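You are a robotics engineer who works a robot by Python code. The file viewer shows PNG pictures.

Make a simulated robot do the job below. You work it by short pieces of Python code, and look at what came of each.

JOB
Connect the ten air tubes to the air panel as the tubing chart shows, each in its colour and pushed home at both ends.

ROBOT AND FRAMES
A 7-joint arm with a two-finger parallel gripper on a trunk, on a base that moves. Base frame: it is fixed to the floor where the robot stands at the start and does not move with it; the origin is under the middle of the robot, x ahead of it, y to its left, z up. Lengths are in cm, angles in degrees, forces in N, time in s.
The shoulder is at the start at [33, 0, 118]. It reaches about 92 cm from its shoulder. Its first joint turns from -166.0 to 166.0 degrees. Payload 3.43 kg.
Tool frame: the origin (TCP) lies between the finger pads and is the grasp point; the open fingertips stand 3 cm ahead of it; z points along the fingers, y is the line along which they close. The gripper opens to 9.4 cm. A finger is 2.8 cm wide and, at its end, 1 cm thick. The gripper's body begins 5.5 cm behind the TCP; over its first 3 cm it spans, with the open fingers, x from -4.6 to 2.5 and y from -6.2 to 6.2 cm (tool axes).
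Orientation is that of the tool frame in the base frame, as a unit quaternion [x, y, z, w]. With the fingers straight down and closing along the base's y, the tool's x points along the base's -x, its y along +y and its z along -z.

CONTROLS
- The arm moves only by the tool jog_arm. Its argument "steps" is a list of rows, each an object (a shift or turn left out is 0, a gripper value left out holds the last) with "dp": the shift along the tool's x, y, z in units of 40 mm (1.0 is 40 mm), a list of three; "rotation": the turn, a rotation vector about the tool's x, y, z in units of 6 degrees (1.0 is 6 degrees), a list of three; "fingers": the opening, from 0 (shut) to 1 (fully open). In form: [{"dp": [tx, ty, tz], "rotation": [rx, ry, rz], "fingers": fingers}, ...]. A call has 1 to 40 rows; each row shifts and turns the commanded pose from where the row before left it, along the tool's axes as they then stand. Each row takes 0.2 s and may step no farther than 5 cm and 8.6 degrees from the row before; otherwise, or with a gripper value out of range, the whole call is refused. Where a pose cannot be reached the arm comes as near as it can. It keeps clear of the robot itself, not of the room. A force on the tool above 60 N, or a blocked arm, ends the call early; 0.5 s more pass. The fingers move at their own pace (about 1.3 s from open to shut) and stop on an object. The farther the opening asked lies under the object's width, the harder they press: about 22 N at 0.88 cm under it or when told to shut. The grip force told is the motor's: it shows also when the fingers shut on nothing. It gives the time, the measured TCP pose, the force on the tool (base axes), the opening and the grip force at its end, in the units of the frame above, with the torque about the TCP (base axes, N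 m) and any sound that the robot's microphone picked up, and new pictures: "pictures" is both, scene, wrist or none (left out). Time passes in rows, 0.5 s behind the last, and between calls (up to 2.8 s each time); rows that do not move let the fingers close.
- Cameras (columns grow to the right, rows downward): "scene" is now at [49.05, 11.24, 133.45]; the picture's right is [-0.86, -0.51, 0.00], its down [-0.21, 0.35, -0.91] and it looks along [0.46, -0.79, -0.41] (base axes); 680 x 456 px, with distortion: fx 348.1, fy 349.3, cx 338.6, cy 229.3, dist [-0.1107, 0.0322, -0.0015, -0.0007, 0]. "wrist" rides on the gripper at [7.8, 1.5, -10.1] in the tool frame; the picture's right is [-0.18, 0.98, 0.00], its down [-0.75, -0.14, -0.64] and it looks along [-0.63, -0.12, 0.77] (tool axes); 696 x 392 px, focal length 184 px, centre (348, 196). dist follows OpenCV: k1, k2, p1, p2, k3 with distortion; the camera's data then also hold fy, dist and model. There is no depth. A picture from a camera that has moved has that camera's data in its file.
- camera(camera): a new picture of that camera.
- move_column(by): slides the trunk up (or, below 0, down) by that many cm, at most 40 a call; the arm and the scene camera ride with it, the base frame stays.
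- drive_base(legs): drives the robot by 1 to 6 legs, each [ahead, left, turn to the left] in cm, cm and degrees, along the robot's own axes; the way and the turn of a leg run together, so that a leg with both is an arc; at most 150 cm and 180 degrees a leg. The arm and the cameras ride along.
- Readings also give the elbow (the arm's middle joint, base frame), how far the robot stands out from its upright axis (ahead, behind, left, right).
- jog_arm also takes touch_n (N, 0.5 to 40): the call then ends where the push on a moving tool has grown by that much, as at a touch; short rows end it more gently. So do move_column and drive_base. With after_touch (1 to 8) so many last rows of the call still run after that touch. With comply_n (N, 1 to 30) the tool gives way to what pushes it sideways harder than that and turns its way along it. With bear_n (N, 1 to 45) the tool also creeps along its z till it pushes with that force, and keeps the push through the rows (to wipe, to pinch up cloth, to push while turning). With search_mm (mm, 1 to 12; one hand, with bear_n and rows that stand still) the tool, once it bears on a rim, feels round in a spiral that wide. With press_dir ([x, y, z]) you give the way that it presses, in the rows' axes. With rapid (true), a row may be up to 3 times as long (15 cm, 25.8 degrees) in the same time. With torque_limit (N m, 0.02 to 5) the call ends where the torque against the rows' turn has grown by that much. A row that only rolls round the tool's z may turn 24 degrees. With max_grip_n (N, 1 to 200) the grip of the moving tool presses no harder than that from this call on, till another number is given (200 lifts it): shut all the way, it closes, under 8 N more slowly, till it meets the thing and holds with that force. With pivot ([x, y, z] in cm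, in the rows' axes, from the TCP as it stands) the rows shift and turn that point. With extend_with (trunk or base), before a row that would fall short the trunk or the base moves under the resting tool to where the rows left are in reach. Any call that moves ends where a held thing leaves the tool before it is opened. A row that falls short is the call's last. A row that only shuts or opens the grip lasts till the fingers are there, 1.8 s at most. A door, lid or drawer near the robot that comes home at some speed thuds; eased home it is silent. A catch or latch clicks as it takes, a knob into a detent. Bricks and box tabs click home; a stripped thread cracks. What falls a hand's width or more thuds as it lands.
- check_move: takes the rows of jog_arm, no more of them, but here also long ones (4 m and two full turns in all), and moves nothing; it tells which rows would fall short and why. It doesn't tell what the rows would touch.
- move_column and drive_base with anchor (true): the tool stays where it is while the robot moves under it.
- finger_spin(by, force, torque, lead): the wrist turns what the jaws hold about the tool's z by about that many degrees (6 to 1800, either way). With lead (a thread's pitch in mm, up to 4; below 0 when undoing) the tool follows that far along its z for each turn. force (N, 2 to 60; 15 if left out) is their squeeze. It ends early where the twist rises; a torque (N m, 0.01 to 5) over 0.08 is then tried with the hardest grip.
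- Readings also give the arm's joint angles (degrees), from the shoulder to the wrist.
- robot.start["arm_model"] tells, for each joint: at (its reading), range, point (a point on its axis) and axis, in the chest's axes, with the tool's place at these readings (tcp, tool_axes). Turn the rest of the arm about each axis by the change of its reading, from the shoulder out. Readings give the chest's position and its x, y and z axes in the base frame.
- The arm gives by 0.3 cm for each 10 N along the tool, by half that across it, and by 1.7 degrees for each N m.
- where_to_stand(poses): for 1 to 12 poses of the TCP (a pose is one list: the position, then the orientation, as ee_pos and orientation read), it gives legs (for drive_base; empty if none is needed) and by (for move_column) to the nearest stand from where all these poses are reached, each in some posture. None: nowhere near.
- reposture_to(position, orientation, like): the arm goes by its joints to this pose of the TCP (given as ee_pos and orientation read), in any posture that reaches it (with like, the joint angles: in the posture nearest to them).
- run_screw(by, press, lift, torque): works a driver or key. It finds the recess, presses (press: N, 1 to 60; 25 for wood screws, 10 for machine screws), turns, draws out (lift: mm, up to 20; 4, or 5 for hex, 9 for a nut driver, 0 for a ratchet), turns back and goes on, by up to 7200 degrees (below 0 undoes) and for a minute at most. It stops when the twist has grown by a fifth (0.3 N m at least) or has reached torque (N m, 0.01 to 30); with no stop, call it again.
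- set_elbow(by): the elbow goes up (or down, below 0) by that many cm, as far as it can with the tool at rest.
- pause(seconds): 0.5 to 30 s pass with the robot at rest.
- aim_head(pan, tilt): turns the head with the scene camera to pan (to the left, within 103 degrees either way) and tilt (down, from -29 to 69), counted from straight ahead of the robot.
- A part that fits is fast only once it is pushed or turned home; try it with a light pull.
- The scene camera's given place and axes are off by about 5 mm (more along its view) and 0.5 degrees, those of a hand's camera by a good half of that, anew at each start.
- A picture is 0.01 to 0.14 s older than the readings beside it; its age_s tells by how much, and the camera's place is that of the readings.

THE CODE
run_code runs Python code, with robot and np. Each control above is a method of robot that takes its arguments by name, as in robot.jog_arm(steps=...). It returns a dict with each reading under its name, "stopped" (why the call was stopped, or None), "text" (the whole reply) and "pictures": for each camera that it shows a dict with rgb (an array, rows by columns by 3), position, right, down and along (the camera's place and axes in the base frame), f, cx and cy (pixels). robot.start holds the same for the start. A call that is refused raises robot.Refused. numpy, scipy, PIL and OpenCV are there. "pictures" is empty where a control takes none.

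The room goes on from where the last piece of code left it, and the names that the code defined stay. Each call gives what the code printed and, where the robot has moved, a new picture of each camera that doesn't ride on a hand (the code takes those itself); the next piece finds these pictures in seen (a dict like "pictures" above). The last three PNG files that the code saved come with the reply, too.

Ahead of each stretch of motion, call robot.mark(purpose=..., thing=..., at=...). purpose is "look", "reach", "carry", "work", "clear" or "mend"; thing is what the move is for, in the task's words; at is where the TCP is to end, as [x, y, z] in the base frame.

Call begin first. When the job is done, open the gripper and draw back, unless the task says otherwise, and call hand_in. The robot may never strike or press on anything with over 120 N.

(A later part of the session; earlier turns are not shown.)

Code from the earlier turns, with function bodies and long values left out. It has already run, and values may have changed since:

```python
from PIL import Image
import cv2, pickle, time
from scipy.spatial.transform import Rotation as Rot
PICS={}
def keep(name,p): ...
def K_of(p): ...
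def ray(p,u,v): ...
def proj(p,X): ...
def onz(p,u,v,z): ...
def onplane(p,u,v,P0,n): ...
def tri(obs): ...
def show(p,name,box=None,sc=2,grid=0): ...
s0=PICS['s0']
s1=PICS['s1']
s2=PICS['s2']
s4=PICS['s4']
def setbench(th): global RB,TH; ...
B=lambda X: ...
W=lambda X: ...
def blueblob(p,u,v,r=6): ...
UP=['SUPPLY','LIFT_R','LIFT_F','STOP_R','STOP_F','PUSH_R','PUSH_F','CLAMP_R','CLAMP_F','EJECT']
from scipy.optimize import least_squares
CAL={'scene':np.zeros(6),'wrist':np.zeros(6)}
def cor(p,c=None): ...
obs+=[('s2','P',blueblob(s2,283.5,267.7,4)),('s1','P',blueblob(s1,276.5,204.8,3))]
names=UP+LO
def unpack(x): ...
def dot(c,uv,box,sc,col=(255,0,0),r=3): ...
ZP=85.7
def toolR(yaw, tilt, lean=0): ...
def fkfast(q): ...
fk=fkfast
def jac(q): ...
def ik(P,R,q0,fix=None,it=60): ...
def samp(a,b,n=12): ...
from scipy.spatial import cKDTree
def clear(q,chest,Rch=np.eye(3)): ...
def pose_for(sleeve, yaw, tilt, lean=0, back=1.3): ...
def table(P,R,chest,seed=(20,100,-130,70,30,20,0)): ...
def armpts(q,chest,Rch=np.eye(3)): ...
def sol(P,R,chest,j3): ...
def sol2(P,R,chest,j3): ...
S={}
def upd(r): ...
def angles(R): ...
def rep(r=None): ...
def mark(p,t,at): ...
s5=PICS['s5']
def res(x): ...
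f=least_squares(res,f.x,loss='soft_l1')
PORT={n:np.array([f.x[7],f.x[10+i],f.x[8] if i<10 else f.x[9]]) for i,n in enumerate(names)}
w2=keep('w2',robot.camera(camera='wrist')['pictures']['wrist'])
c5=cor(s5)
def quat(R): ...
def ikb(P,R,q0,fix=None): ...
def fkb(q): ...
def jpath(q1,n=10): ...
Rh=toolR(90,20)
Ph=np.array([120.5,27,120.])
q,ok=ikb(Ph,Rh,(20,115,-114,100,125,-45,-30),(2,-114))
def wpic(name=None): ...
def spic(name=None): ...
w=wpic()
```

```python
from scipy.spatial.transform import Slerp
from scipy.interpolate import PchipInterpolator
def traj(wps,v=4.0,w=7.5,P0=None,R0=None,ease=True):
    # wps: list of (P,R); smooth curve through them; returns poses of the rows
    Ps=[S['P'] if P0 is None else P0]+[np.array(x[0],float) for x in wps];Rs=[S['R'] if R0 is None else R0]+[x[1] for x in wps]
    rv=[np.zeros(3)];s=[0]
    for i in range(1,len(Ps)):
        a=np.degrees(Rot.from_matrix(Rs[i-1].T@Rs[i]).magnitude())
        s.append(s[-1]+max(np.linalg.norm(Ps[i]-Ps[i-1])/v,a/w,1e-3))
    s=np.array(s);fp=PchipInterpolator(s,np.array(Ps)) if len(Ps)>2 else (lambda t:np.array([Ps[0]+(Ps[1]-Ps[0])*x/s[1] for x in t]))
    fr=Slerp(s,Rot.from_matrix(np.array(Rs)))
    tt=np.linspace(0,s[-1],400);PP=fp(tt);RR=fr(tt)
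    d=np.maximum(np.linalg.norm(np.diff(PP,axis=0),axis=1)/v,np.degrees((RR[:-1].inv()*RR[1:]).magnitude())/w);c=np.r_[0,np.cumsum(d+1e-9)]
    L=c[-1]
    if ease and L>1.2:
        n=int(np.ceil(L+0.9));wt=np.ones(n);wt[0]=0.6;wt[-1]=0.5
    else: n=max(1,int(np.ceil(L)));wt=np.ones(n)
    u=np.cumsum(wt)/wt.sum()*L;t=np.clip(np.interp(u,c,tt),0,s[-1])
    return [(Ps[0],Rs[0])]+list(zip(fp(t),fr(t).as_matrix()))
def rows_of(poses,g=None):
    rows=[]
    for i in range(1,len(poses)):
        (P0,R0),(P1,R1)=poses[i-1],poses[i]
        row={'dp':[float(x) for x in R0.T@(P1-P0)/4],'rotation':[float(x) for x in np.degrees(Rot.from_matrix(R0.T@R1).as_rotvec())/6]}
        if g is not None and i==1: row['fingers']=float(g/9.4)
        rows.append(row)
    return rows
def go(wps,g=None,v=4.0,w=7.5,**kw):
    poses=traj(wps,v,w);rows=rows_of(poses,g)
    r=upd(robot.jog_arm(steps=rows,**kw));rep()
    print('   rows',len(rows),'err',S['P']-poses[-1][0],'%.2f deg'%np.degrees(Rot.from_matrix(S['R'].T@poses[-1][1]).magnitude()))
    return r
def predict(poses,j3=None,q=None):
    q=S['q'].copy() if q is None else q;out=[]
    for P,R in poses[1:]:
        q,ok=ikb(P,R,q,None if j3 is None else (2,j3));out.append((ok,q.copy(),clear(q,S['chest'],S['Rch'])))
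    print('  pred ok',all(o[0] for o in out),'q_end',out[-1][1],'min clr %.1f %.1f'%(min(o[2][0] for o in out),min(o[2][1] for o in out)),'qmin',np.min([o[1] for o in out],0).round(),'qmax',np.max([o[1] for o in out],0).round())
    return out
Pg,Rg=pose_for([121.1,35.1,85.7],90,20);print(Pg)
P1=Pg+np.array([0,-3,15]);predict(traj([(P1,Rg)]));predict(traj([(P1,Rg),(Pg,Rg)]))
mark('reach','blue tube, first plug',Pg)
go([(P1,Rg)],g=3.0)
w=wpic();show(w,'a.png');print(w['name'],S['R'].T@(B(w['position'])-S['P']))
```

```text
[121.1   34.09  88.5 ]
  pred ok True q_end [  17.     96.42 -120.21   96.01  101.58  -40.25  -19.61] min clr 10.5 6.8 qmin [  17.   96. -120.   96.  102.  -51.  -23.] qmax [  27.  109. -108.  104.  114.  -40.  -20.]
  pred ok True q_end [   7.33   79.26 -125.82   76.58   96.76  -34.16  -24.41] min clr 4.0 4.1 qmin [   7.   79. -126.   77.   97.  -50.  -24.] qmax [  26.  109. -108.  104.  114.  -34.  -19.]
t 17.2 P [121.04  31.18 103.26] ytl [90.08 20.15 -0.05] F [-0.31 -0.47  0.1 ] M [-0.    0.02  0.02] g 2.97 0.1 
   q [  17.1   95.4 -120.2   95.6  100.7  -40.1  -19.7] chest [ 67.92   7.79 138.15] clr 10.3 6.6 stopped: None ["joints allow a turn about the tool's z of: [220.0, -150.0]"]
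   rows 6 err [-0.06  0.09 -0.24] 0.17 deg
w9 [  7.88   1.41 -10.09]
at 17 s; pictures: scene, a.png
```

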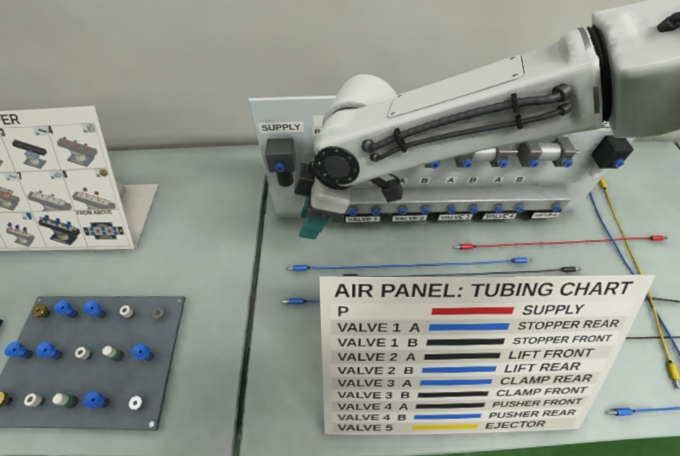

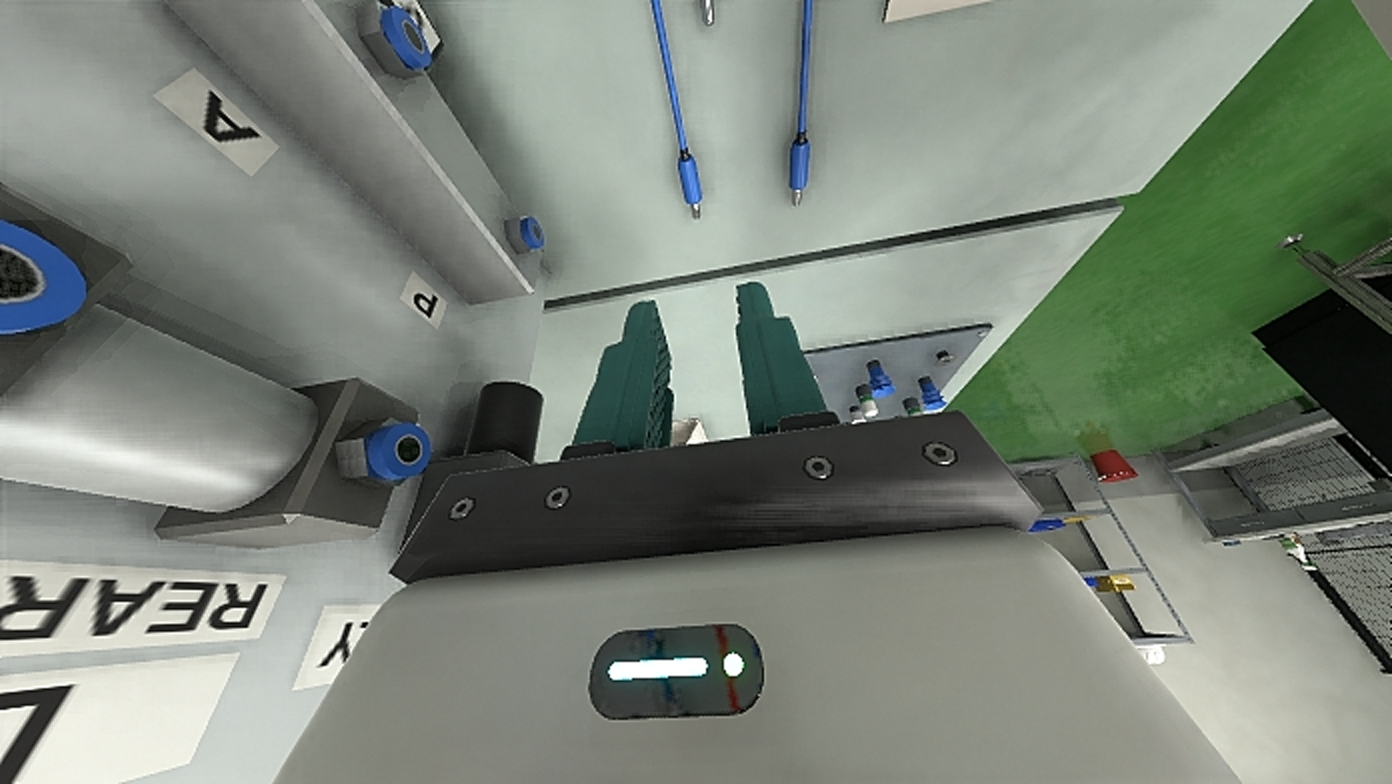

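```python
w8=PICS['w8'];w9=PICS['w9']
def tiles(items,name,r=20,sc=8):
    out=[]
    for p,u,v in items:
        u0,v0=int(round(u)),int(round(v))
        im=np.pad(p['rgb'],((r,r),(r,r),(0,0)))[v0:v0+2*r+1,u0:u0+2*r+1]
        c=cv2.resize(im,None,fx=sc,fy=sc,interpolation=cv2.INTER_CUBIC)
        for k in range(-r,r+1):
            if (u0+k)%5==0:
                X=int((k+r+.5)*sc);cv2.line(c,(X,0),(X,6),(255,0,255),1)
                if (u0+k)%10==0: cv2.putText(c,str(u0+k),(X-13,18),0,0.4,(255,0,255),1)
            if (v0+k)%5==0:
                X=int((k+r+.5)*sc);cv2.line(c,(0,X),(6,X),(255,0,255),1)
                if (v0+k)%10==0: cv2.putText(c,str(v0+k),(8,X+4),0,0.4,(255,0,255),1)
        cv2.drawMarker(c,(int((u-u0+r+.5)*sc),int((v-v0+r+.5)*sc)),(255,0,0),cv2.MARKER_CROSS,9,1)
        out.append(c)
    n=4
    while len(out)%n and len(out)>n: out.append(out[0]*0)
    Image.fromarray(np.vstack([np.hstack(out[i:i+n]) for i in range(0,len(out),n)])).save(name)
it=[]
for p,ns in ((w9,['P','1A','LIFT_R']),(w8,['P','1A','LIFT_R','LIFT_F','SUPPLY'])):
    for n in ns:
        uv=proj(p,W(PORT[n]));print(p['name'],n,uv);it.append((p,*uv))
for p in (w9,w8):
    for X in ([121.1,35.1,85.7],[113.8,35.5,85.7]): uv=proj(p,W(X));print(uv);it.append((p,*uv))
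tiles(it,'a.png')
```

```text
w9 P [266.71 125.77]
w9 1A [205.8  35.7]
w9 LIFT_R [204.17 239.06]
w8 P [292.53  82.58]
w8 1A [268.11  25.06]
w8 LIFT_R [273.41 117.3 ]
w8 LIFT_F [237.91  58.91]
w8 SUPPLY [298.73 158.95]
[344.51  95.84]
[398.86  87.51]
[340.91  69.13]
[377.07  63.1 ]
at 17 s; pictures: a.png
```

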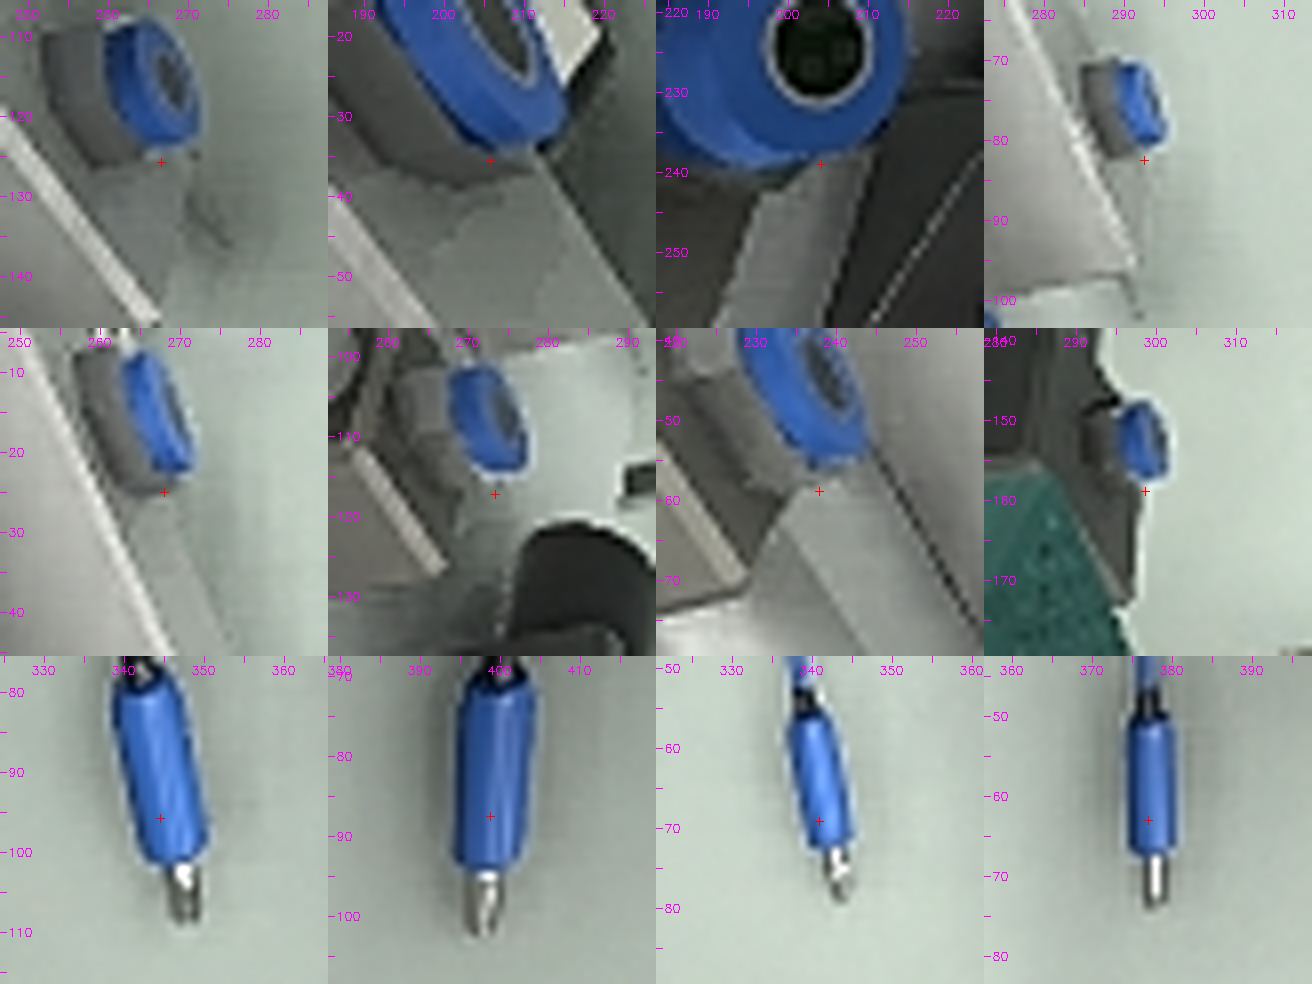

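```python
def camtool(p,c=None):
    return cor(p,c)
CT=np.array([7.8,1.47,-10.14])
def tcp_of(p): return B(p['position'])-p['R']@CT
def overlay(p,box,sc,lines,name,pts=()):
    c=show(p,name,box,sc,grid=10)
    f_=lambda uv:(int(round((uv[0]-box[0]+.5)*sc)),int(round((uv[1]-box[1]+.5)*sc)))
    for L in lines:
        uv=proj(p,W(np.array(L)))
        for i in range(len(uv)-1): cv2.line(c,f_(uv[i]),f_(uv[i+1]),(255,0,0),1,cv2.LINE_AA)
    for X in pts: cv2.drawMarker(c,f_(proj(p,W(X))),(255,255,0),cv2.MARKER_CROSS,11,1)
    Image.fromarray(c).save(name);return c
def fingerlines(P,R,g):
    L=[]
    for s in (1,-1):
        L.append([(1.4,s*g/2,-3),(1.4,s*g/2,3),(-1.4,s*g/2,3),(-1.4,s*g/2,-3)])
        L.append([(1.4,s*g/2,3),(1.4,s*(g/2+1),3),(1.4,s*(g/2+1),1)])
        L.append([(1.4,s*(g/2+1),3),(-1.4,s*(g/2+1),3),(-1.4,s*(g/2+1),1)])
    return [[P+R@np.array(x) for x in l] for l in L]
overlay(w9,(280,130,430,240),9,fingerlines(tcp_of(w9),w9['R'],2.97),'a.png')
s=spic('s6');overlay(cor(s),(280,190,350,250),12,fingerlines(tcp_of(w9),w9['R'],2.97),'b.png')
print(tcp_of(w9),S['P'],fkb(S['q'])[0])
```

```text
[121.1   31.12 103.19] [121.04  31.18 103.26] [121.11  31.12 103.27]
at 17 s; pictures: a.png, b.png
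```

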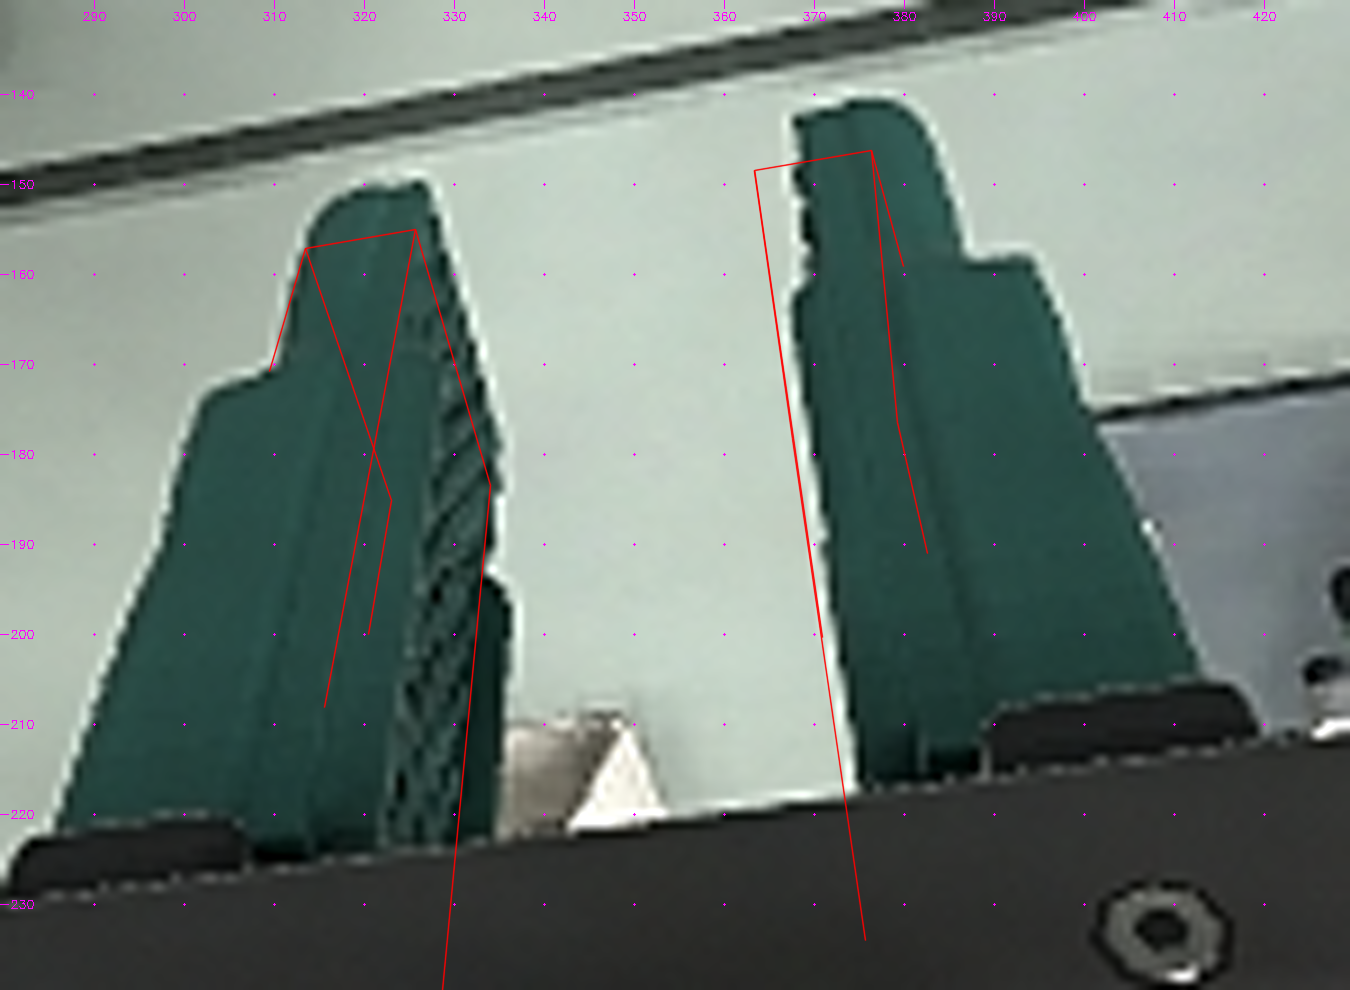

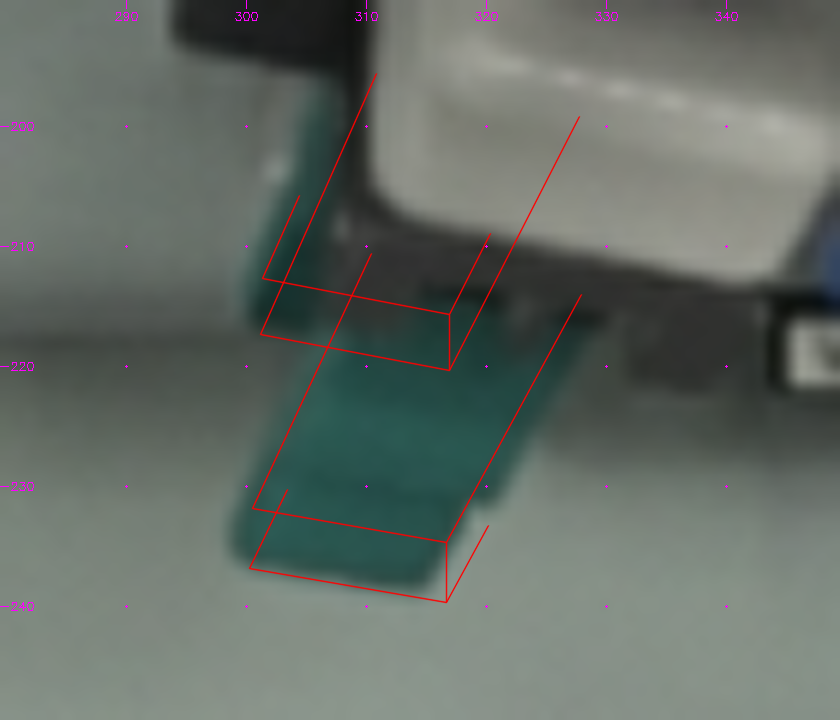

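```python
def hullc(p,u,v,r=16,sc=6,col='blue',ret=False):
    u0,v0=int(round(u)),int(round(v))
    im=np.pad(p['rgb'],((r+60,r+60),(r+60,r+60),(0,0)),constant_values=128)[v0+60:v0+60+2*r+1,u0+60:u0+60+2*r+1].astype(np.float32)
    im=cv2.resize(im,None,fx=sc,fy=sc,interpolation=cv2.INTER_LINEAR)
    s=im[...,2]-im[...,0]
    if s.max()<35: return None
    m=(s>0.45*np.percentile(s[s>25],60)).astype(np.uint8)
    n,lab,st,cen=cv2.connectedComponentsWithStats(m)
    k=[i for i in range(1,n) if st[i,4]>4*sc*sc]
    if not k: return None
    i=min(k,key=lambda i:np.linalg.norm(cen[i]-(r+.5)*sc))
    x,y,w_,h_=st[i,:4]
    if x==0 or y==0 or x+w_==m.shape[1] or y+h_==m.shape[0]: return None
    H=cv2.convexHull(np.argwhere(lab==i)[:,::-1].astype(np.float32));M=cv2.moments(H)
    c=np.array([(M['m10']/M['m00']+.5)/sc-.5+u0-r,(M['m01']/M['m00']+.5)/sc-.5+v0-r])
    if ret: return c,(H[:,0,:]+.5)/sc-.5+np.array([u0-r,v0-r])
    return c
WOBS=[]
for pn,n,u,v,r_ in [('w9','P',265.5,116,14),('w9','1A',203,19,19),('w9','LIFT_R',199,226,24),('w8','P',292,75.5,10),('w8','1A',267,15,12),('w8','LIFT_R',272.5,108,12),('w8','LIFT_F',236,45,17),('w8','SUPPLY',298.5,152.5,9),
  ('w1','5',523.5,191.3,7),('w1','4B',552.3,187.3,7),('w1','4A',568.5,184.5,7),('w1','3B',589,182,7),('w1','3A',605.5,179.7,7),('w1','2B',627,177,8),('w1','2A',645,174.6,8),('w1','1B',667,171.6,8),('w1','1A',685,169,8),('w1','EJECT',536.5,224,7),('w1','CLAMP_F',579.5,219,8),('w1','CLAMP_R',608.5,215.5,8),('w1','PUSH_F',634.5,212.5,9),('w1','PUSH_R',665,209,9),
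  ('w2','P',553,184,7),('w2','1A',524,188,7),('w2','1B',508,190,7),('w2','SUPPLY',617.5,210,9),('w2','LIFT_R',583,215,8),('w2','LIFT_F',555,219,8),('w2','STOP_R',530,222,7),('w2','5',387.5,208,5),('w2','4B',411,204,5)]:
    c=hullc(PICS[pn],u,v,r_)
    if c is None: print('miss',pn,n);continue
    WOBS.append((pn,n,c))
# fingertip corners seen by the wrist camera: (opening, x, side, u, v)
FOBS=[(2.97,1.4,-1,327.3,149.6),(2.97,1.4,1,367.5,142.3),(2.97,-1.4,-1,335.3,180),(9.4,1.4,-1,287,156.6),(9.4,1.4,1,412.5,134.3),(9.4,-1.4,-1,299.6,184.6),(9.4,-1.4,1,411.3,167.5)]
RC=np.mean([PICS[k]['R'].T@RB.T@np.stack([PICS[k]['right'],PICS[k]['down'],PICS[k]['along']],1) for k in ('w8','w9')],0)
WT={'position':CT,'right':RC[:,0],'down':RC[:,1],'along':RC[:,2],'f':184.3,'cx':348.,'cy':196.}
PICS['w1']['P']=None
P6=W(tcp_of(w9));R6=RB@w9['R']
P00=np.array(robot.start['ee_pos']);R00=Rot.from_quat(robot.start['orientation']).as_matrix()
SF=[('s6',P6+R6@np.array([0,2.97/2+.7,3]),(306.9,237.5)),('s0',P00+R00@np.array([0,4.7+.7,3]),(440.0,303.7))]
PL=[([('w9',344.4,89.5),('w8',341,64.3),('s5',299.4,266.7),('s4',100.3,261)],[121.1,34.5,85.7]),([('w9',399.4,82.2),('w8',377.5,58.7),('s5',295.4,300.2)],[113.8,35,85.7])]
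def res2(x):
    c,P=unpack(x[:30]);cw=x[30:36];cp={k:cor(PICS[k],c) for k in ['s0','s1','s2','s3','s4','s5','s6']}
    for k in set(o[0] for o in WOBS): cp[k]=cor(PICS[k],cw)
    r=[(proj(cp[k],P[n])-np.array(uv))/0.5 for k,n,uv in obs]
    r+=[(proj(cp[k],P[n])-uv)/0.6 for k,n,uv in WOBS]
    wt=cor(WT,cw);r+=[(proj(wt,[xx*(1+x[38]),s_*(g/2+x[36]),3+x[37]])-np.array([u,v]))/0.8 for g,xx,s_,u,v in FOBS]
    r+=[(proj(cp[k],X)-np.array(uv))/0.6 for k,X,uv in SF]
    for i,(o,_) in enumerate(PL): r+=[(proj(cp[k],x[39+3*i:42+3*i])-np.array([u,v]))/0.6 for k,u,v in o]
    return np.r_[np.concatenate(r),c[:3]/np.array([.4,.4,.7]),c[3:]/0.5,cw[:3]/np.array([.3,.3,.5]),cw[3:]/0.4,x[36]/.1,x[37]/.1,x[38]/.05]
x0=np.r_[f.x[:30],np.zeros(9),W(PL[0][1]),W(PL[1][1])]
f2=least_squares(res2,x0,loss='soft_l1');x=f2.x
sd=np.sqrt(np.diag(np.linalg.inv(f2.jac.T@f2.jac)))
print('scene',x[:6],sd[:6],'\nth,a,z',x[6:10],sd[6:10],'\nb',x[10:30],sd[10],'\nwrist',x[30:36],sd[30:36],'finger',x[36:39])
rr=f2.fun;k=2*len(obs);print('scene rms',np.sqrt(np.mean(rr[:k]**2))*.5)
for i,o in enumerate(WOBS): print(o[0],o[1],rr[k+2*i:k+2*i+2]*.6,end='; ')
k+=2*len(WOBS);print('\nfing',rr[k:k+14]*.8,'\nrest',rr[k+14:k+32]*.6)
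print(B(x[39:42]),B(x[42:45]))
```

```text
scene [-0.24  0.14  0.78 -0.29 -0.08  0.64] [0.08 0.08 0.06 0.07 0.05 0.03] 
th,a,z [-11.93 129.3  106.12  93.1 ] [0.06 0.05 0.08 0.09] 
b [ 36.61  28.84  22.43  16.66  10.25   4.46  -1.94  -7.75 -14.14 -24.35  31.66  23.99  19.35  13.97   9.38   3.97  -0.63  -6.05 -10.65 -18.87] 0.14551669530269043 
wrist [-0.19  0.43  0.29 -0.04 -0.07 -0.03] [0.03 0.08 0.09 0.11 0.07 0.07] finger [ 0.09 -0.12  0.  ]
scene rms 0.14228694772409123
w9 P [ 0.04 -0.47]; w9 1A [-0.13 -0.53]; w9 LIFT_R [-0.23  0.58]; w8 P [0.39 0.26]; w8 1A [0.44 0.65]; w8 LIFT_R [0.14 0.47]; w8 LIFT_F [-0.01  0.69]; w8 SUPPLY [ 0.3 -0. ]; w1 5 [-0.07 -0.02]; w1 4B [-0.08  0.03]; w1 4A [-0.04  0.24]; w1 3B [-0.06  0.1 ]; w1 3A [0.01 0.21]; w1 2B [-0.03  0.1 ]; w1 2A [-0.15  0.22]; w1 1B [-0.3   0.19]; w1 1A [-0.06  0.13]; w1 EJECT [-0.12 -0.03]; w1 CLAMP_F [-0.4  -0.11]; w1 CLAMP_R [-0.57  0.03]; w1 PUSH_F [-0.55 -0.01]; w1 PUSH_R [-0.59  0.06]; w2 P [ 0.91 -0.39]; w2 1A [ 1.04 -0.36]; w2 1B [ 0.69 -0.27]; w2 SUPPLY [ 0.76 -0.11]; w2 LIFT_R [ 0.45 -0.1 ]; w2 LIFT_F [ 0.42 -0.2 ]; w2 STOP_R [ 0.48 -0.33]; w2 5 [ 0.17 -0.7 ]; w2 4B [ 0.43 -0.49]; 
fing [-0.56 -0.11  0.18 -0.04 -0.14 -0.69  0.04 -0.1  -0.56  0.14  0.    0.25 -0.56  0.01] 
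rest [-0.6  -1.36 -2.96  0.55  0.27 -0.27  0.11  0.18 -0.45 -0.44  0.38 -0.13  0.14 -0.63  0.04  0.27 -0.52 -0.45]
[121.26  34.95  85.4 ] [113.96  35.46  85.42]
at 17 s; pictures: none, as the robot has not moved
```

```python
CAL['scene']=x[:6].copy();CAL['wrist']=x[30:36].copy();PLW=[x[39:42].copy(),x[42:45].copy()]
setbench(np.radians(x[6]));upd(S['r'])
PORT={n:np.array([x[7]-0.2,x[10+i],x[8] if i<10 else x[9]]) for i,n in enumerate(names)}
ZP=85.42
sl=B(PLW[0]);sl[2]=ZP
Pg,Rg=pose_for(sl,90,20);P1=Pg+np.array([0,-0.6,3.0])
predict(traj([(P1,Rg)]))
mark('reach','blue tube, first plug',Pg)
go([(P1,Rg)])
w=wpic();print(w['name'],tcp_of(w));show(w,'a.png',(280,80,430,230),7,10)
```

```text
pred ok True q_end [   9.52   81.93 -125.25   80.52   96.36  -35.17  -23.01] min clr 4.7 4.3 qmin [  10.   82. -125.   81.   96.  -39.  -23.] qmax [  16.   93. -122.   93.   99.  -35.  -20.]
t 18.5 P [121.18  33.49  91.38] ytl [90.16 20.29  0.13] F [ 0.13 -1.1   0.2 ] M [ 0.   -0.02 -0.01] g 2.97 0.0 
   q [   9.9   82.1 -124.8   81.1   96.2  -35.4  -23. ] chest [ 67.82   7.78 138.04] clr 4.6 4.4 stopped: None ["joints allow a turn about the tool's z of: [220.0, -150.0]"]
   rows 4 err [-0.04  0.04  0.16] 0.36 deg
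w11 [121.05  33.47  91.44]
at 18 s; pictures: scene, a.png
```

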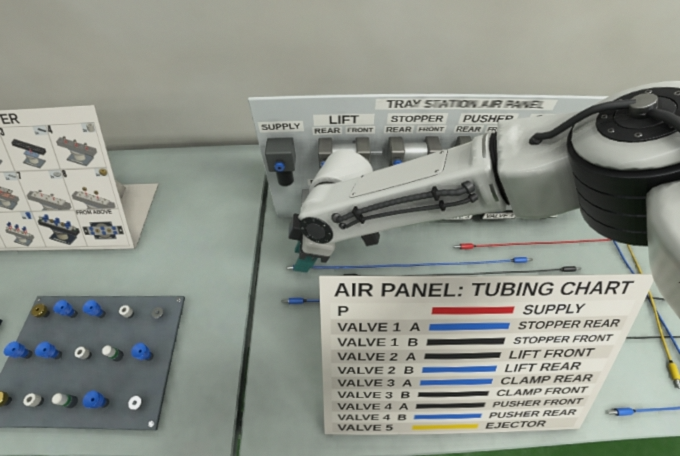

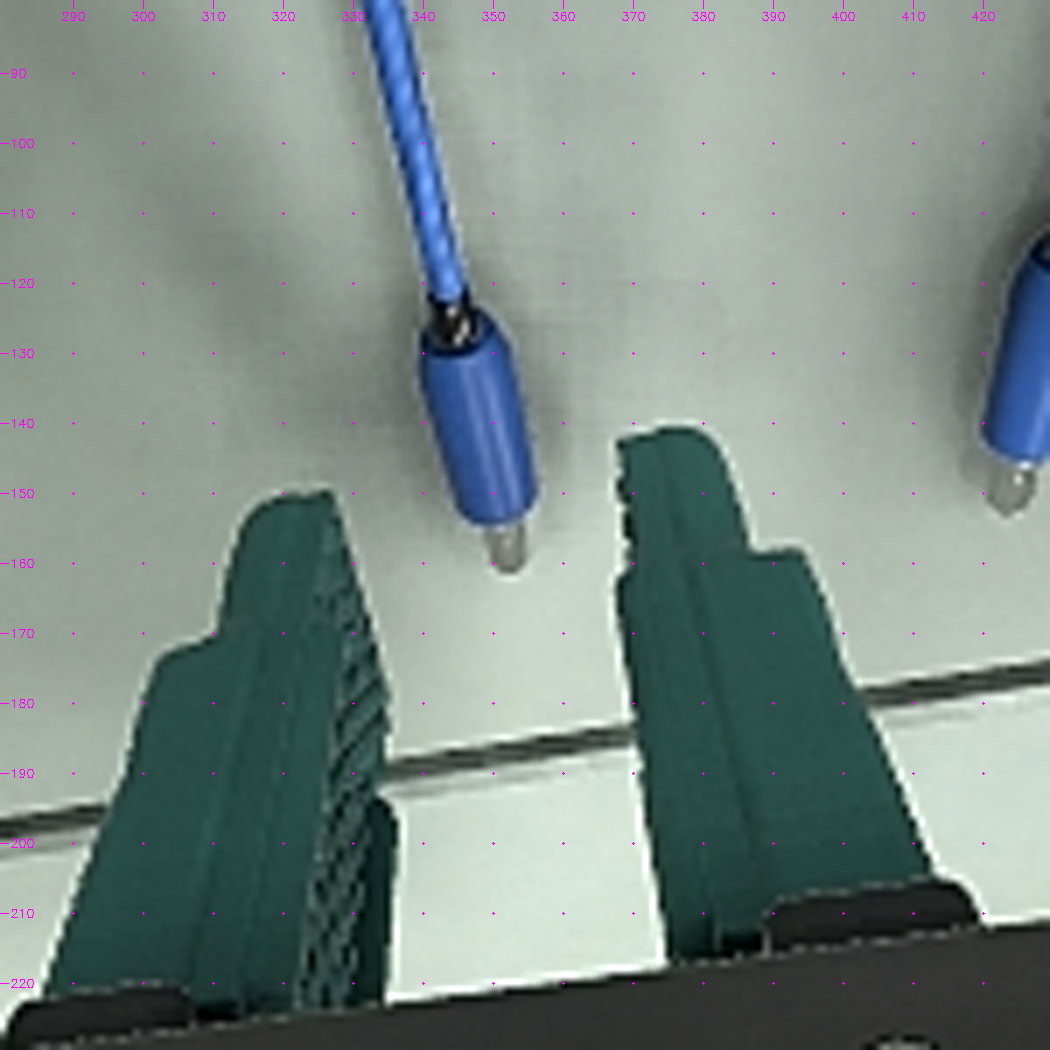

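```python
from scipy.optimize import minimize
DIM=dict(r=0.57,L=3.0,rs=0.28,Ls=1.5)
def axis_of(yaw,pitch=0): 
    y,p=np.radians([yaw,pitch]);return np.array([np.cos(y)*np.cos(p),np.sin(y)*np.cos(p),np.sin(p)])
def circ(C,d,r,n=20):
    u=np.cross(d,[0,0,1.]);u/=np.linalg.norm(u);v=np.cross(d,u);t=np.linspace(0,2*np.pi,n,endpoint=False)
    return C+r*(np.outer(np.cos(t),u)+np.outer(np.sin(t),v))
def plugparts(C,d,D=None):
    D=D or DIM;h=D['L']/2
    return [np.vstack([circ(C-h*d,d,D['r']),circ(C+h*d,d,D['r'])]),
            np.vstack([circ(C+h*d,d,D['rs']),circ(C+(h+D['Ls']-.1)*d,d,D['rs']),circ(C+(h+D['Ls'])*d,d,D['rs']*.7)]),
            np.vstack([circ(C-h*d,d,.27),circ(C-(h+.55)*d,d,.25)]),
            np.vstack([circ(C-h*d,d,.2),circ(C-(h+2.0)*d,d,.2)])]
def hull2(p,X): return cv2.convexHull(proj(p,W(X)).astype(np.float32))[:,0,:]
def rast(H,box,ss=4):
    m=np.zeros(((box[3]-box[1])*ss,(box[2]-box[0])*ss),np.uint8)
    cv2.fillConvexPoly(m,np.round((((H-np.array(box[:2])+.5)*ss)-.5)*64).astype(np.int32),255,cv2.LINE_8,6)
    return m
def sdist(H,box):
    # signed distance (px, >0 inside) to convex polygon
    yy,xx=np.mgrid[box[1]:box[3],box[0]:box[2]];E=np.roll(H,-1,0)-H;n=np.stack([-E[:,1],E[:,0]],1);l=np.linalg.norm(n,axis=1);k=l>1e-6;n=n[k]/l[k,None];Hk=H[k]
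    if (n[0]@(H.mean(0)-Hk[0]))<0:n=-n
    return (xx[...,None]*n[:,0]+yy[...,None]*n[:,1]-(Hk*n).sum(1)).min(-1)
def soft(H,box,w=1.2): return np.clip(sdist(H,box)/w+.5,0,1)
def fgmap(p,box,col):
    im=p['rgb'][box[1]:box[3],box[0]:box[2]].astype(float);Rr,Gg,Bb=im[...,0],im[...,1],im[...,2]
    bg=np.median(im.reshape(-1,3),0) 
    if col=='blue': s=np.maximum((Bb-Gg-(bg[2]-bg[1]))/60,(0.75*bg[0]-Rr)/(0.45*bg[0]))
    elif col=='red': s=np.maximum((Rr-Gg-(bg[0]-bg[1]))/110,(0.75*bg[1]-Gg)/(0.45*bg[1]))
    elif col=='yellow': s=np.maximum((Rr-Bb-(bg[0]-bg[2]))/110,(0.75*bg[2]-Bb)/(0.45*bg[2]))
    else: s=(0.82*bg[1]-Gg)/(0.35*bg[1])
    return np.clip(s,0,1)
def plugres(p,box,fg,C,d,D=None):
    Hs=[hull2(p,X) for X in plugparts(C,d,D)]
    sd_=sdist(Hs[0],box);m=np.maximum.reduce([np.clip(sd_/1.2+.5,0,1),soft(Hs[2],box),soft(Hs[3],box)])
    st=soft(Hs[1],box)*(1-m)
    return ((fg-m)*(1-st)).ravel()
def boxfor(p,C,d,pad=5):
    uv=np.vstack([proj(p,W(X)) for X in plugparts(C,d)[:3]]);H,W_=p['rgb'].shape[:2]
    return [max(0,int(uv[:,0].min()-pad)),max(0,int(uv[:,1].min()-pad)),min(W_,int(uv[:,0].max()+pad+1)),min(H,int(uv[:,1].max()+pad+1))]
def drawplug(p,C,d,name=None,sc=8,pad=14,extra=()):
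    box=boxfor(p,C,d,pad);c=show(p,'_t.png',box,sc,10)
    for X in list(plugparts(C,d)[:3])+list(extra):
        H=hull2(p,X);cv2.polylines(c,[np.round((H-np.array(box[:2])+.5)*sc).astype(np.int32)],True,(255,120,0),1,cv2.LINE_AA)
    import os;os.remove('_t.png')
    if name: Image.fromarray(c).save(name)
    return c
def hcat(ims,name):
    h=max(i.shape[0] for i in ims);Image.fromarray(np.hstack([np.pad(i,((0,h-i.shape[0]),(0,4),(0,0))) for i in ims])).save(name)
w11=PICS['w11'];ps=[cor(PICS[k]) for k in ('w8','w9','w11')];d0=axis_of(90)
bx=[boxfor(p,sl,d0) for p in ps];fg=[fgmap(p,b,'blue') for p,b in zip(ps,bx)]
def rs_(x): return np.concatenate([plugres(p,b,g_,x[:3],axis_of(x[3]),dict(DIM,r=x[4],L=x[5])) for p,b,g_ in zip(ps,bx,fg)])
f3=least_squares(rs_,np.r_[sl,90,.57,3.0],diff_step=None,x_scale=[.1,.1,.1,2,.05,.1],jac='3-point',method='trf') if False else None
def lsq(fun,x0,steps,it=12):
    x=np.array(x0,float);steps=np.array(steps,float)
    for k in range(it):
        r0=fun(x);J=np.stack([(fun(x+np.eye(len(x))[i]*steps[i])-fun(x-np.eye(len(x))[i]*steps[i]))/2 for i in range(len(x))],1)
        dx=-np.linalg.solve(J.T@J+1e-3*np.eye(len(x)),J.T@r0);x+=np.clip(dx,-3,3)*steps
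        if np.abs(dx).max()<0.03:break
    return x,float(np.sqrt(np.mean(fun(x)**2)))
xx,e=lsq(rs_,np.r_[sl,90,.57,3.0],[.05,.05,.05,1,.02,.05]);print(xx,e)
DIM['r'],DIM['L']=xx[4],xx[5]
hcat([drawplug(p,xx[:3],axis_of(xx[3]),sc=10,pad=8) for p in ps],'a.png')
```

```text
[121.22  35.16  85.41  90.28   0.6    2.63] 0.10899127239280237
at 18 s; pictures: a.png
```

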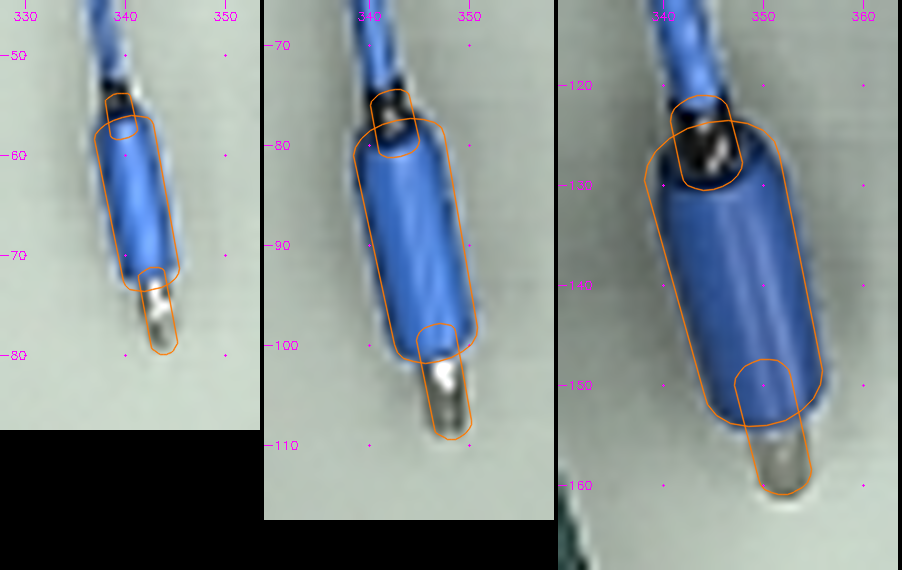

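```python
ZP=85.41
def line(P0,R0,P1,R1,n):
    sl_=Slerp([0,1],Rot.from_matrix([R0,R1]));return [(P0+(P1-P0)*t,sl_(t).as_matrix()) for t in np.linspace(0,1,n+1)]
def run(poses,g=None,tail=(),**kw):
    rows=rows_of(poses,g)+list(tail);r=upd(robot.jog_arm(steps=rows,**kw));rep()
    print('   rows',len(rows),'err',S['P']-poses[-1][0]);return r
def bestP(w=None):
    # TCP from three readings
    w=w or wpic('_');return (S['P']+fkb(S['q'])[0]+tcp_of(w))/3
C=xx[:3].copy();Pg,Rg=pose_for(C,90.3,20,back=1.3);print(Pg)
P0=bestP(w11);print(P0)
Pa=Pg+[0,0,.4];Pb=Pg-[0,0,.5]
poses=line(P0,S['R'],Pa,Rg,5)+line(Pa,Rg,Pb,Rg,10)[1:]
r=run(poses,touch_n=2.5)
w=wpic();print(w['name'],tcp_of(w),fkb(S['q'])[0]);hcat([drawplug(cor(w),C,axis_of(90.3),pad=30)],'a.png')
```

```text
[121.22  34.15  88.21]
[121.1   33.47  91.43]
t 21.4 P [121.43  34.03  88.24] ytl [90.15 19.81  0.08] F [-0.22  0.06  1.4 ] M [ 0.01 -0.03 -0.02] g 2.95 0.1 
   q [   7.1   77.9 -124.8   74.5   97.   -35.3  -26.2] chest [ 67.9    7.85 138.13] clr 4.0 3.8 stopped: stopped in row 11: the force on the tool changed by as much as was asked; the commanded pose now lies on the row's line, as far along as the tool got ["joints allow a turn about the tool's z of: [220.0, -140.0]", "stopped in row 11: the force on the tool changed by as much as was asked; the commanded pose now lies on the row's line, as far along as the tool got"]
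   rows 15 err [ 0.21 -0.12  0.53]
w12 [121.31  33.99  88.33] [121.39  34.08  88.28]
at 21 s; pictures: scene, a.png
```

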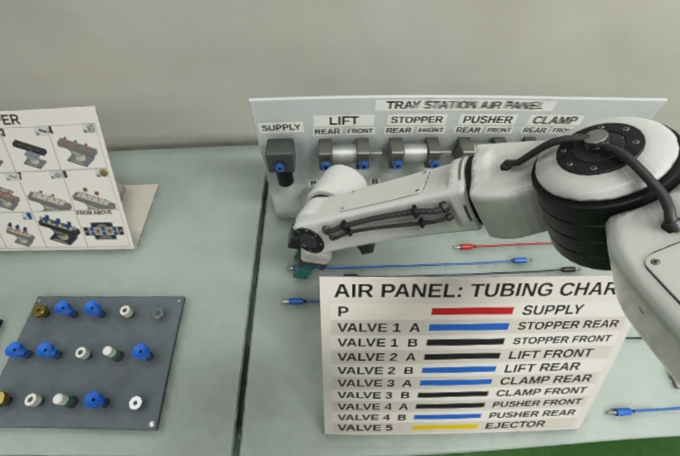

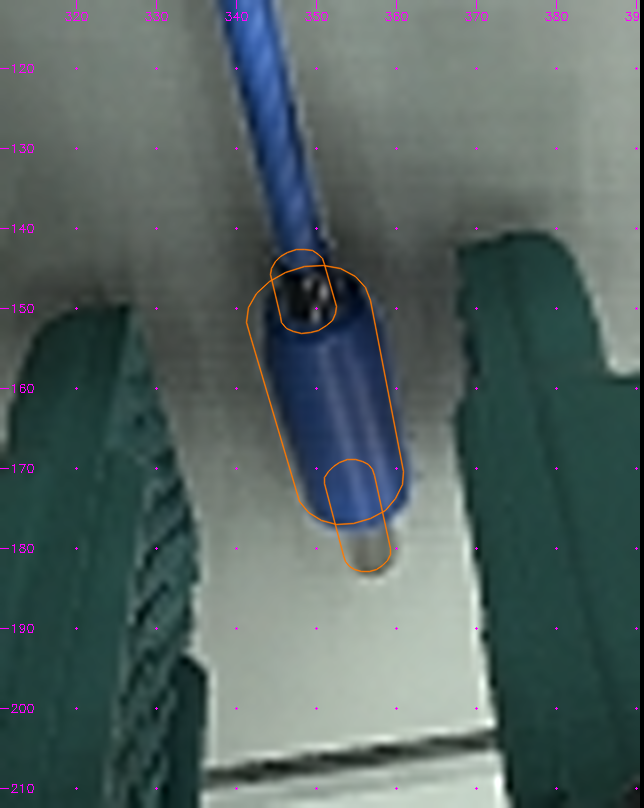

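```python
P0=bestP(w);ZG20=P0[2]+0.05
mark('reach','blue tube, first plug',P0)
r=run(line(P0,S['R'],P0+[-0.1,0.03,0.05],S['R'],1),tail=[{'fingers':0.0}])
w=wpic();print(w['name'],tcp_of(w),fkb(S['q'])[0]);hcat([drawplug(cor(w),C,axis_of(90.3),pad=30)],'a.png')
```

```text
t 22.6 P [121.21  34.05  88.38] ytl [89.98 19.74  0.02] F [ 0.04 -0.2   0.9 ] M [0. 0. 0.] g 1.06 21.5 
   q [   7.2   78.  -125.    74.9   96.6  -35.1  -25.6] chest [ 67.9    7.85 138.13] clr 4.0 3.9 stopped: None ["joints allow a turn about the tool's z of: [220.0, -140.0]"]
   rows 2 err [-0.07 -0.01  0.05]
w13 [121.36  34.04  88.34] [121.29  34.06  88.28]
at 23 s; pictures: scene, a.png
```

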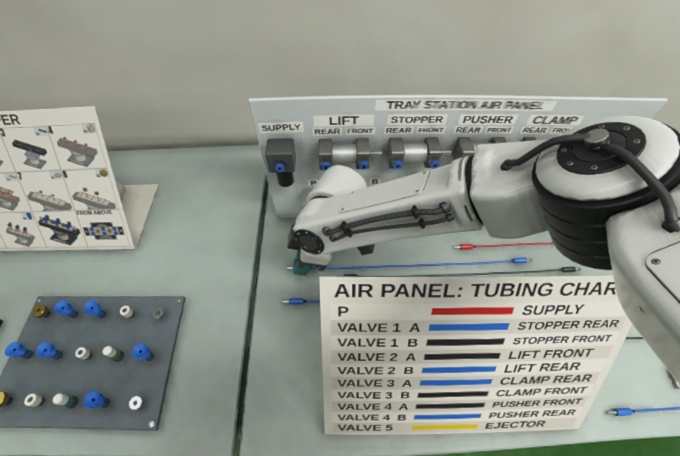

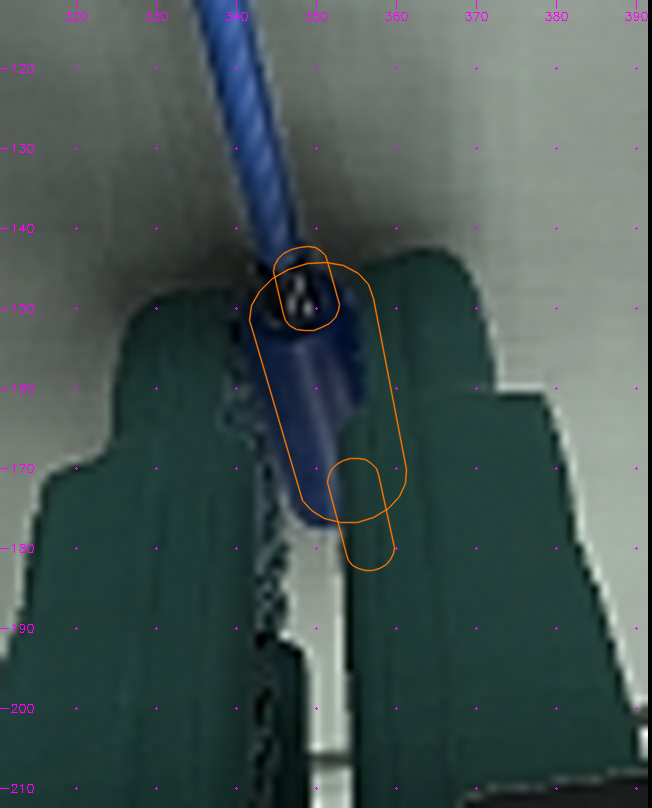

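```python
wt=cor(WT,CAL['wrist'])
for uv in [(222,237),(479,205),(195,286),(520,261)]: print(onz(wt,*uv,-5.5),onplane(wt,*uv,[2.3,0,0],np.array([1.,0,0])))
c1=cor(PICS['w1']);wb=B(onz(c1,595,102,85.3));print(wb,[B(onplane(c1,*uv,W(wb),RB[:,1])) for uv in [(640,99.5),(686,98),(634,41)]])
def boxpts(lo,hi,st=1.0):
    ax=[np.linspace(l,h,max(2,int(round((h-l)/st))+1)) for l,h in zip(lo,hi)];G_=np.stack(np.meshgrid(*ax,indexing='ij'),-1).reshape(-1,3)
    return G_[(np.isclose(G_,lo)|np.isclose(G_,hi)).any(1)]
CH=[np.array(x,float) for x in ([105.9,29.4,111.5],[104.3,-12.7,111.5],[89.2,-12.3,85.2],[90.8,29.8,85.2])]
chart=np.concatenate([samp(CH[0]+(CH[3]-CH[0])*t,CH[1]+(CH[2]-CH[1])*t,43) for t in np.linspace(0,1,30)]+[samp([108+(103-108)*t,-4,85+23*t],[109+(104-109)*t,21,85+23*t],25) for t in np.linspace(0,1,23)])
pl=[boxpts([134.2,-29.7,85],[135.2,40.2,116]),boxpts([130.2,-22,91],[134,35,95.3]),boxpts([130.1,34.2,97],[134,39,108.6]),boxpts([130.1,-26.2,103.5],[134,-22.5,108.6])]
for n in names:
    pl.append(circ(PORT[n],np.array([1.,0,0]),.75,8))
    if n in UP: pl.append(boxpts(PORT[n]+[1,-1,-1.8],PORT[n]+[5,1,1.8]))
panel=np.concatenate(pl);TC,TP=cKDTree(chart),cKDTree(panel)
HB=np.concatenate([boxpts([-2.5,-5.6,-8.5],[2.5,5.6,-5.5],1.2),boxpts([-2.5,-5,-11.5],[2.5,5,-8.5],1.5),boxpts([-4.6,-2.5,-10.5],[-2.5,2.5,-6],1.2)])
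CAMB=np.array([CT+RC@np.array([i,j,k]) for i in (-1.8,0,1.8) for j in (-1.8,0,1.8) for k in (0,-1.5,-3)])
def handclear(P,R):
    X=np.vstack([HB,CAMB])@R.T+P
    return TC.query(X)[0].min(),TP.query(X)[0].min(),X[:,2].min()-85
def predict(poses,q=None,quiet=False):
    q=S['q'].copy() if q is None else q;out=[]
    for P,R in poses[1:]:
        q,ok=ikb(P,R,q);out.append((ok,q.copy(),clear(q,S['chest'],S['Rch']),handclear(P,R)))
    Q=np.array([o[1] for o in out]);A=np.array([o[2] for o in out]);Hc=np.array([o[3] for o in out])
    if not quiet: print('  pred n',len(out),'ok',all(o[0] for o in out),'q_end',Q[-1].round(),'arm',A.min(0),A.argmin(0),'hand',Hc.min(0),Hc.argmin(0),'\n     qmin',Q.min(0).round(),'qmax',Q.max(0).round(),'maxstep',np.abs(np.diff(Q,axis=0)).max(0).round() if len(Q)>1 else '')
    return out
P0=bestP(w)
HAND={}
def sethand(C,P,R,pitch=0):
    c=R.T@(C-P);c[1]=0;d=np.cross(R[:,1],[0,0,1.]);d/=np.linalg.norm(d);dt=R.T@d;dt[1]=0
    HAND['c']=c;HAND['d']=dt/np.linalg.norm(dt);HAND['tilt']=np.degrees(np.arctan2(dt[2],-dt[0]));print(HAND)
sethand(C,P0,S['R'])
TIP=DIM['L']/2+DIM['Ls']
def at_port(n,gap,lean=0,off=(0,0)):
    R=toolR(0,HAND['tilt'],lean);Cc=PORT[n]+np.array([-gap-TIP,off[0],off[1]]);return Cc-R@HAND['c'],R
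Pi,Ri=at_port('2B',1.5);print(Pi)
t_=HAND['tilt']
wps=[(P0+[0,-1,4],S['R']),(np.array([121.5,25,98.5]),toolR(55,t_)),(np.array([122.6,15,99]),toolR(15,t_)),(Pi,Ri)]
o=predict(traj(wps));predict([0,at_port('2B',-1.5)],o[-1][1]);
```

```text
[ 2.26 -5.   -5.5 ] [ 2.3  -4.95 -5.54]
[ 2.22  4.86 -5.5 ] [ 2.3   4.8  -5.57]
[-1.46 -9.24 -5.5 ] [ 2.3  -4.77 -7.51]
[-1.99  7.72 -5.5 ] [ 2.3   4.72 -7.66]
[107.81  -4.21  85.3 ] [array([105.35,  -4.21,  93.58]), array([103.7 ,  -4.21,  99.8 ]), array([95.09, -4.21, 85.61])]
{'c': array([-0.06,  0.  ,  3.13]), 'd': array([-0.94,  0.  ,  0.34]), 'tilt': np.float64(19.740167794881078)}
[123.68   9.38  96.02]
  pred n 14 ok True q_end [  39.   86. -129.  103.   51.  -49.   85.] arm [0.97 3.86] [13  0] hand [ 3.7   2.63 10.05] [9 2 0] 
     qmin [   9.   81. -132.   80.   51.  -49.  -23.] qmax [  39.   95. -125.  107.   96.  -29.   85.] maxstep [ 3.  5.  3.  6.  7.  3. 14.]
  pred n 1 ok True q_end [  35.   86. -128.   97.   56.  -47.   81.] arm [3.95 2.53] [0 0] hand [ 7.33  0.93 15.36] [0 0 0] 
     qmin [  35.   86. -128.   97.   56.  -47.   81.] qmax [  35.   86. -128.   97.   56.  -47.   81.] maxstep
at 23 s; pictures: none, as the robot has not moved
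```

```python
q=o[-1][1];X,rr_=armpts(q,S['chest'],S['Rch']);dd=TC.query(X)[0]-rr_;i=dd.argmin();print(i,X[i],rr_[i],dd[16:].round(1))
for j3 in (-129,-137,-145):
    q2,ok=ikb(Pi,Ri,q,(2,j3));print(q2,clear(q2,S['chest'],S['Rch']))
def draw_arm(p,q,chest,Rch,box,sc,name):
    pt,R,pts,ax=fk(q);T=lambda X:np.array(X)@Rch.T+chest
    L=[]
    for off,r_ in ((-9.6,2.7),(-8.5,3.7),(-4.3,3.7),(-3.5,4.2),(3.5,4.2)):
        c_=circ(pts[5]+off*ax[5],ax[5],r_,24);L.append(T(np.vstack([c_,c_[:1]])))
    Wf=pts[5]-6.45*ax[5]
    for s_ in (8,16,22):
        c_=circ(Wf-s_*ax[4],ax[4],4,24);L.append(T(np.vstack([c_,c_[:1]])))
    return overlay(p,box,sc,L,name)
s=spic();draw_arm(cor(s),S['q'],S['chest'],S['Rch'],(270,140,500,280),6,'a.png')
st=robot.start
draw_arm(cor(s0),np.array(st['joint angles']),B(st['chest position']),RB.T@np.array(st['chest axes']).T,(420,50,680,260),5,'b.png');
```

```text
38 [110.22   9.95 112.98] 4.3 [16.4 15.  13.7 12.5 11.2 10.   8.8  7.6  6.5  7.5  6.3  5.3  4.3  3.4  2.6  2.1  1.8  1.8  7.9  6.2  4.4  2.7  1.   8.2  8.5  9.   9.9 11.1]
[  38.26   86.6  -129.    102.89   50.8   -48.92   85.69] (np.float64(0.9737583034690624), np.float64(5.513078593272649))
[  33.47   93.02 -137.    102.98   51.36  -40.97   93.33] (np.float64(0.9917728843087321), np.float64(5.5188295835017644))
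[  28.3    98.17 -145.    102.82   50.25  -33.46  101.48] (np.float64(1.1579441109446815), np.float64(5.511990048944973))
at 23 s; pictures: a.png, b.png
```

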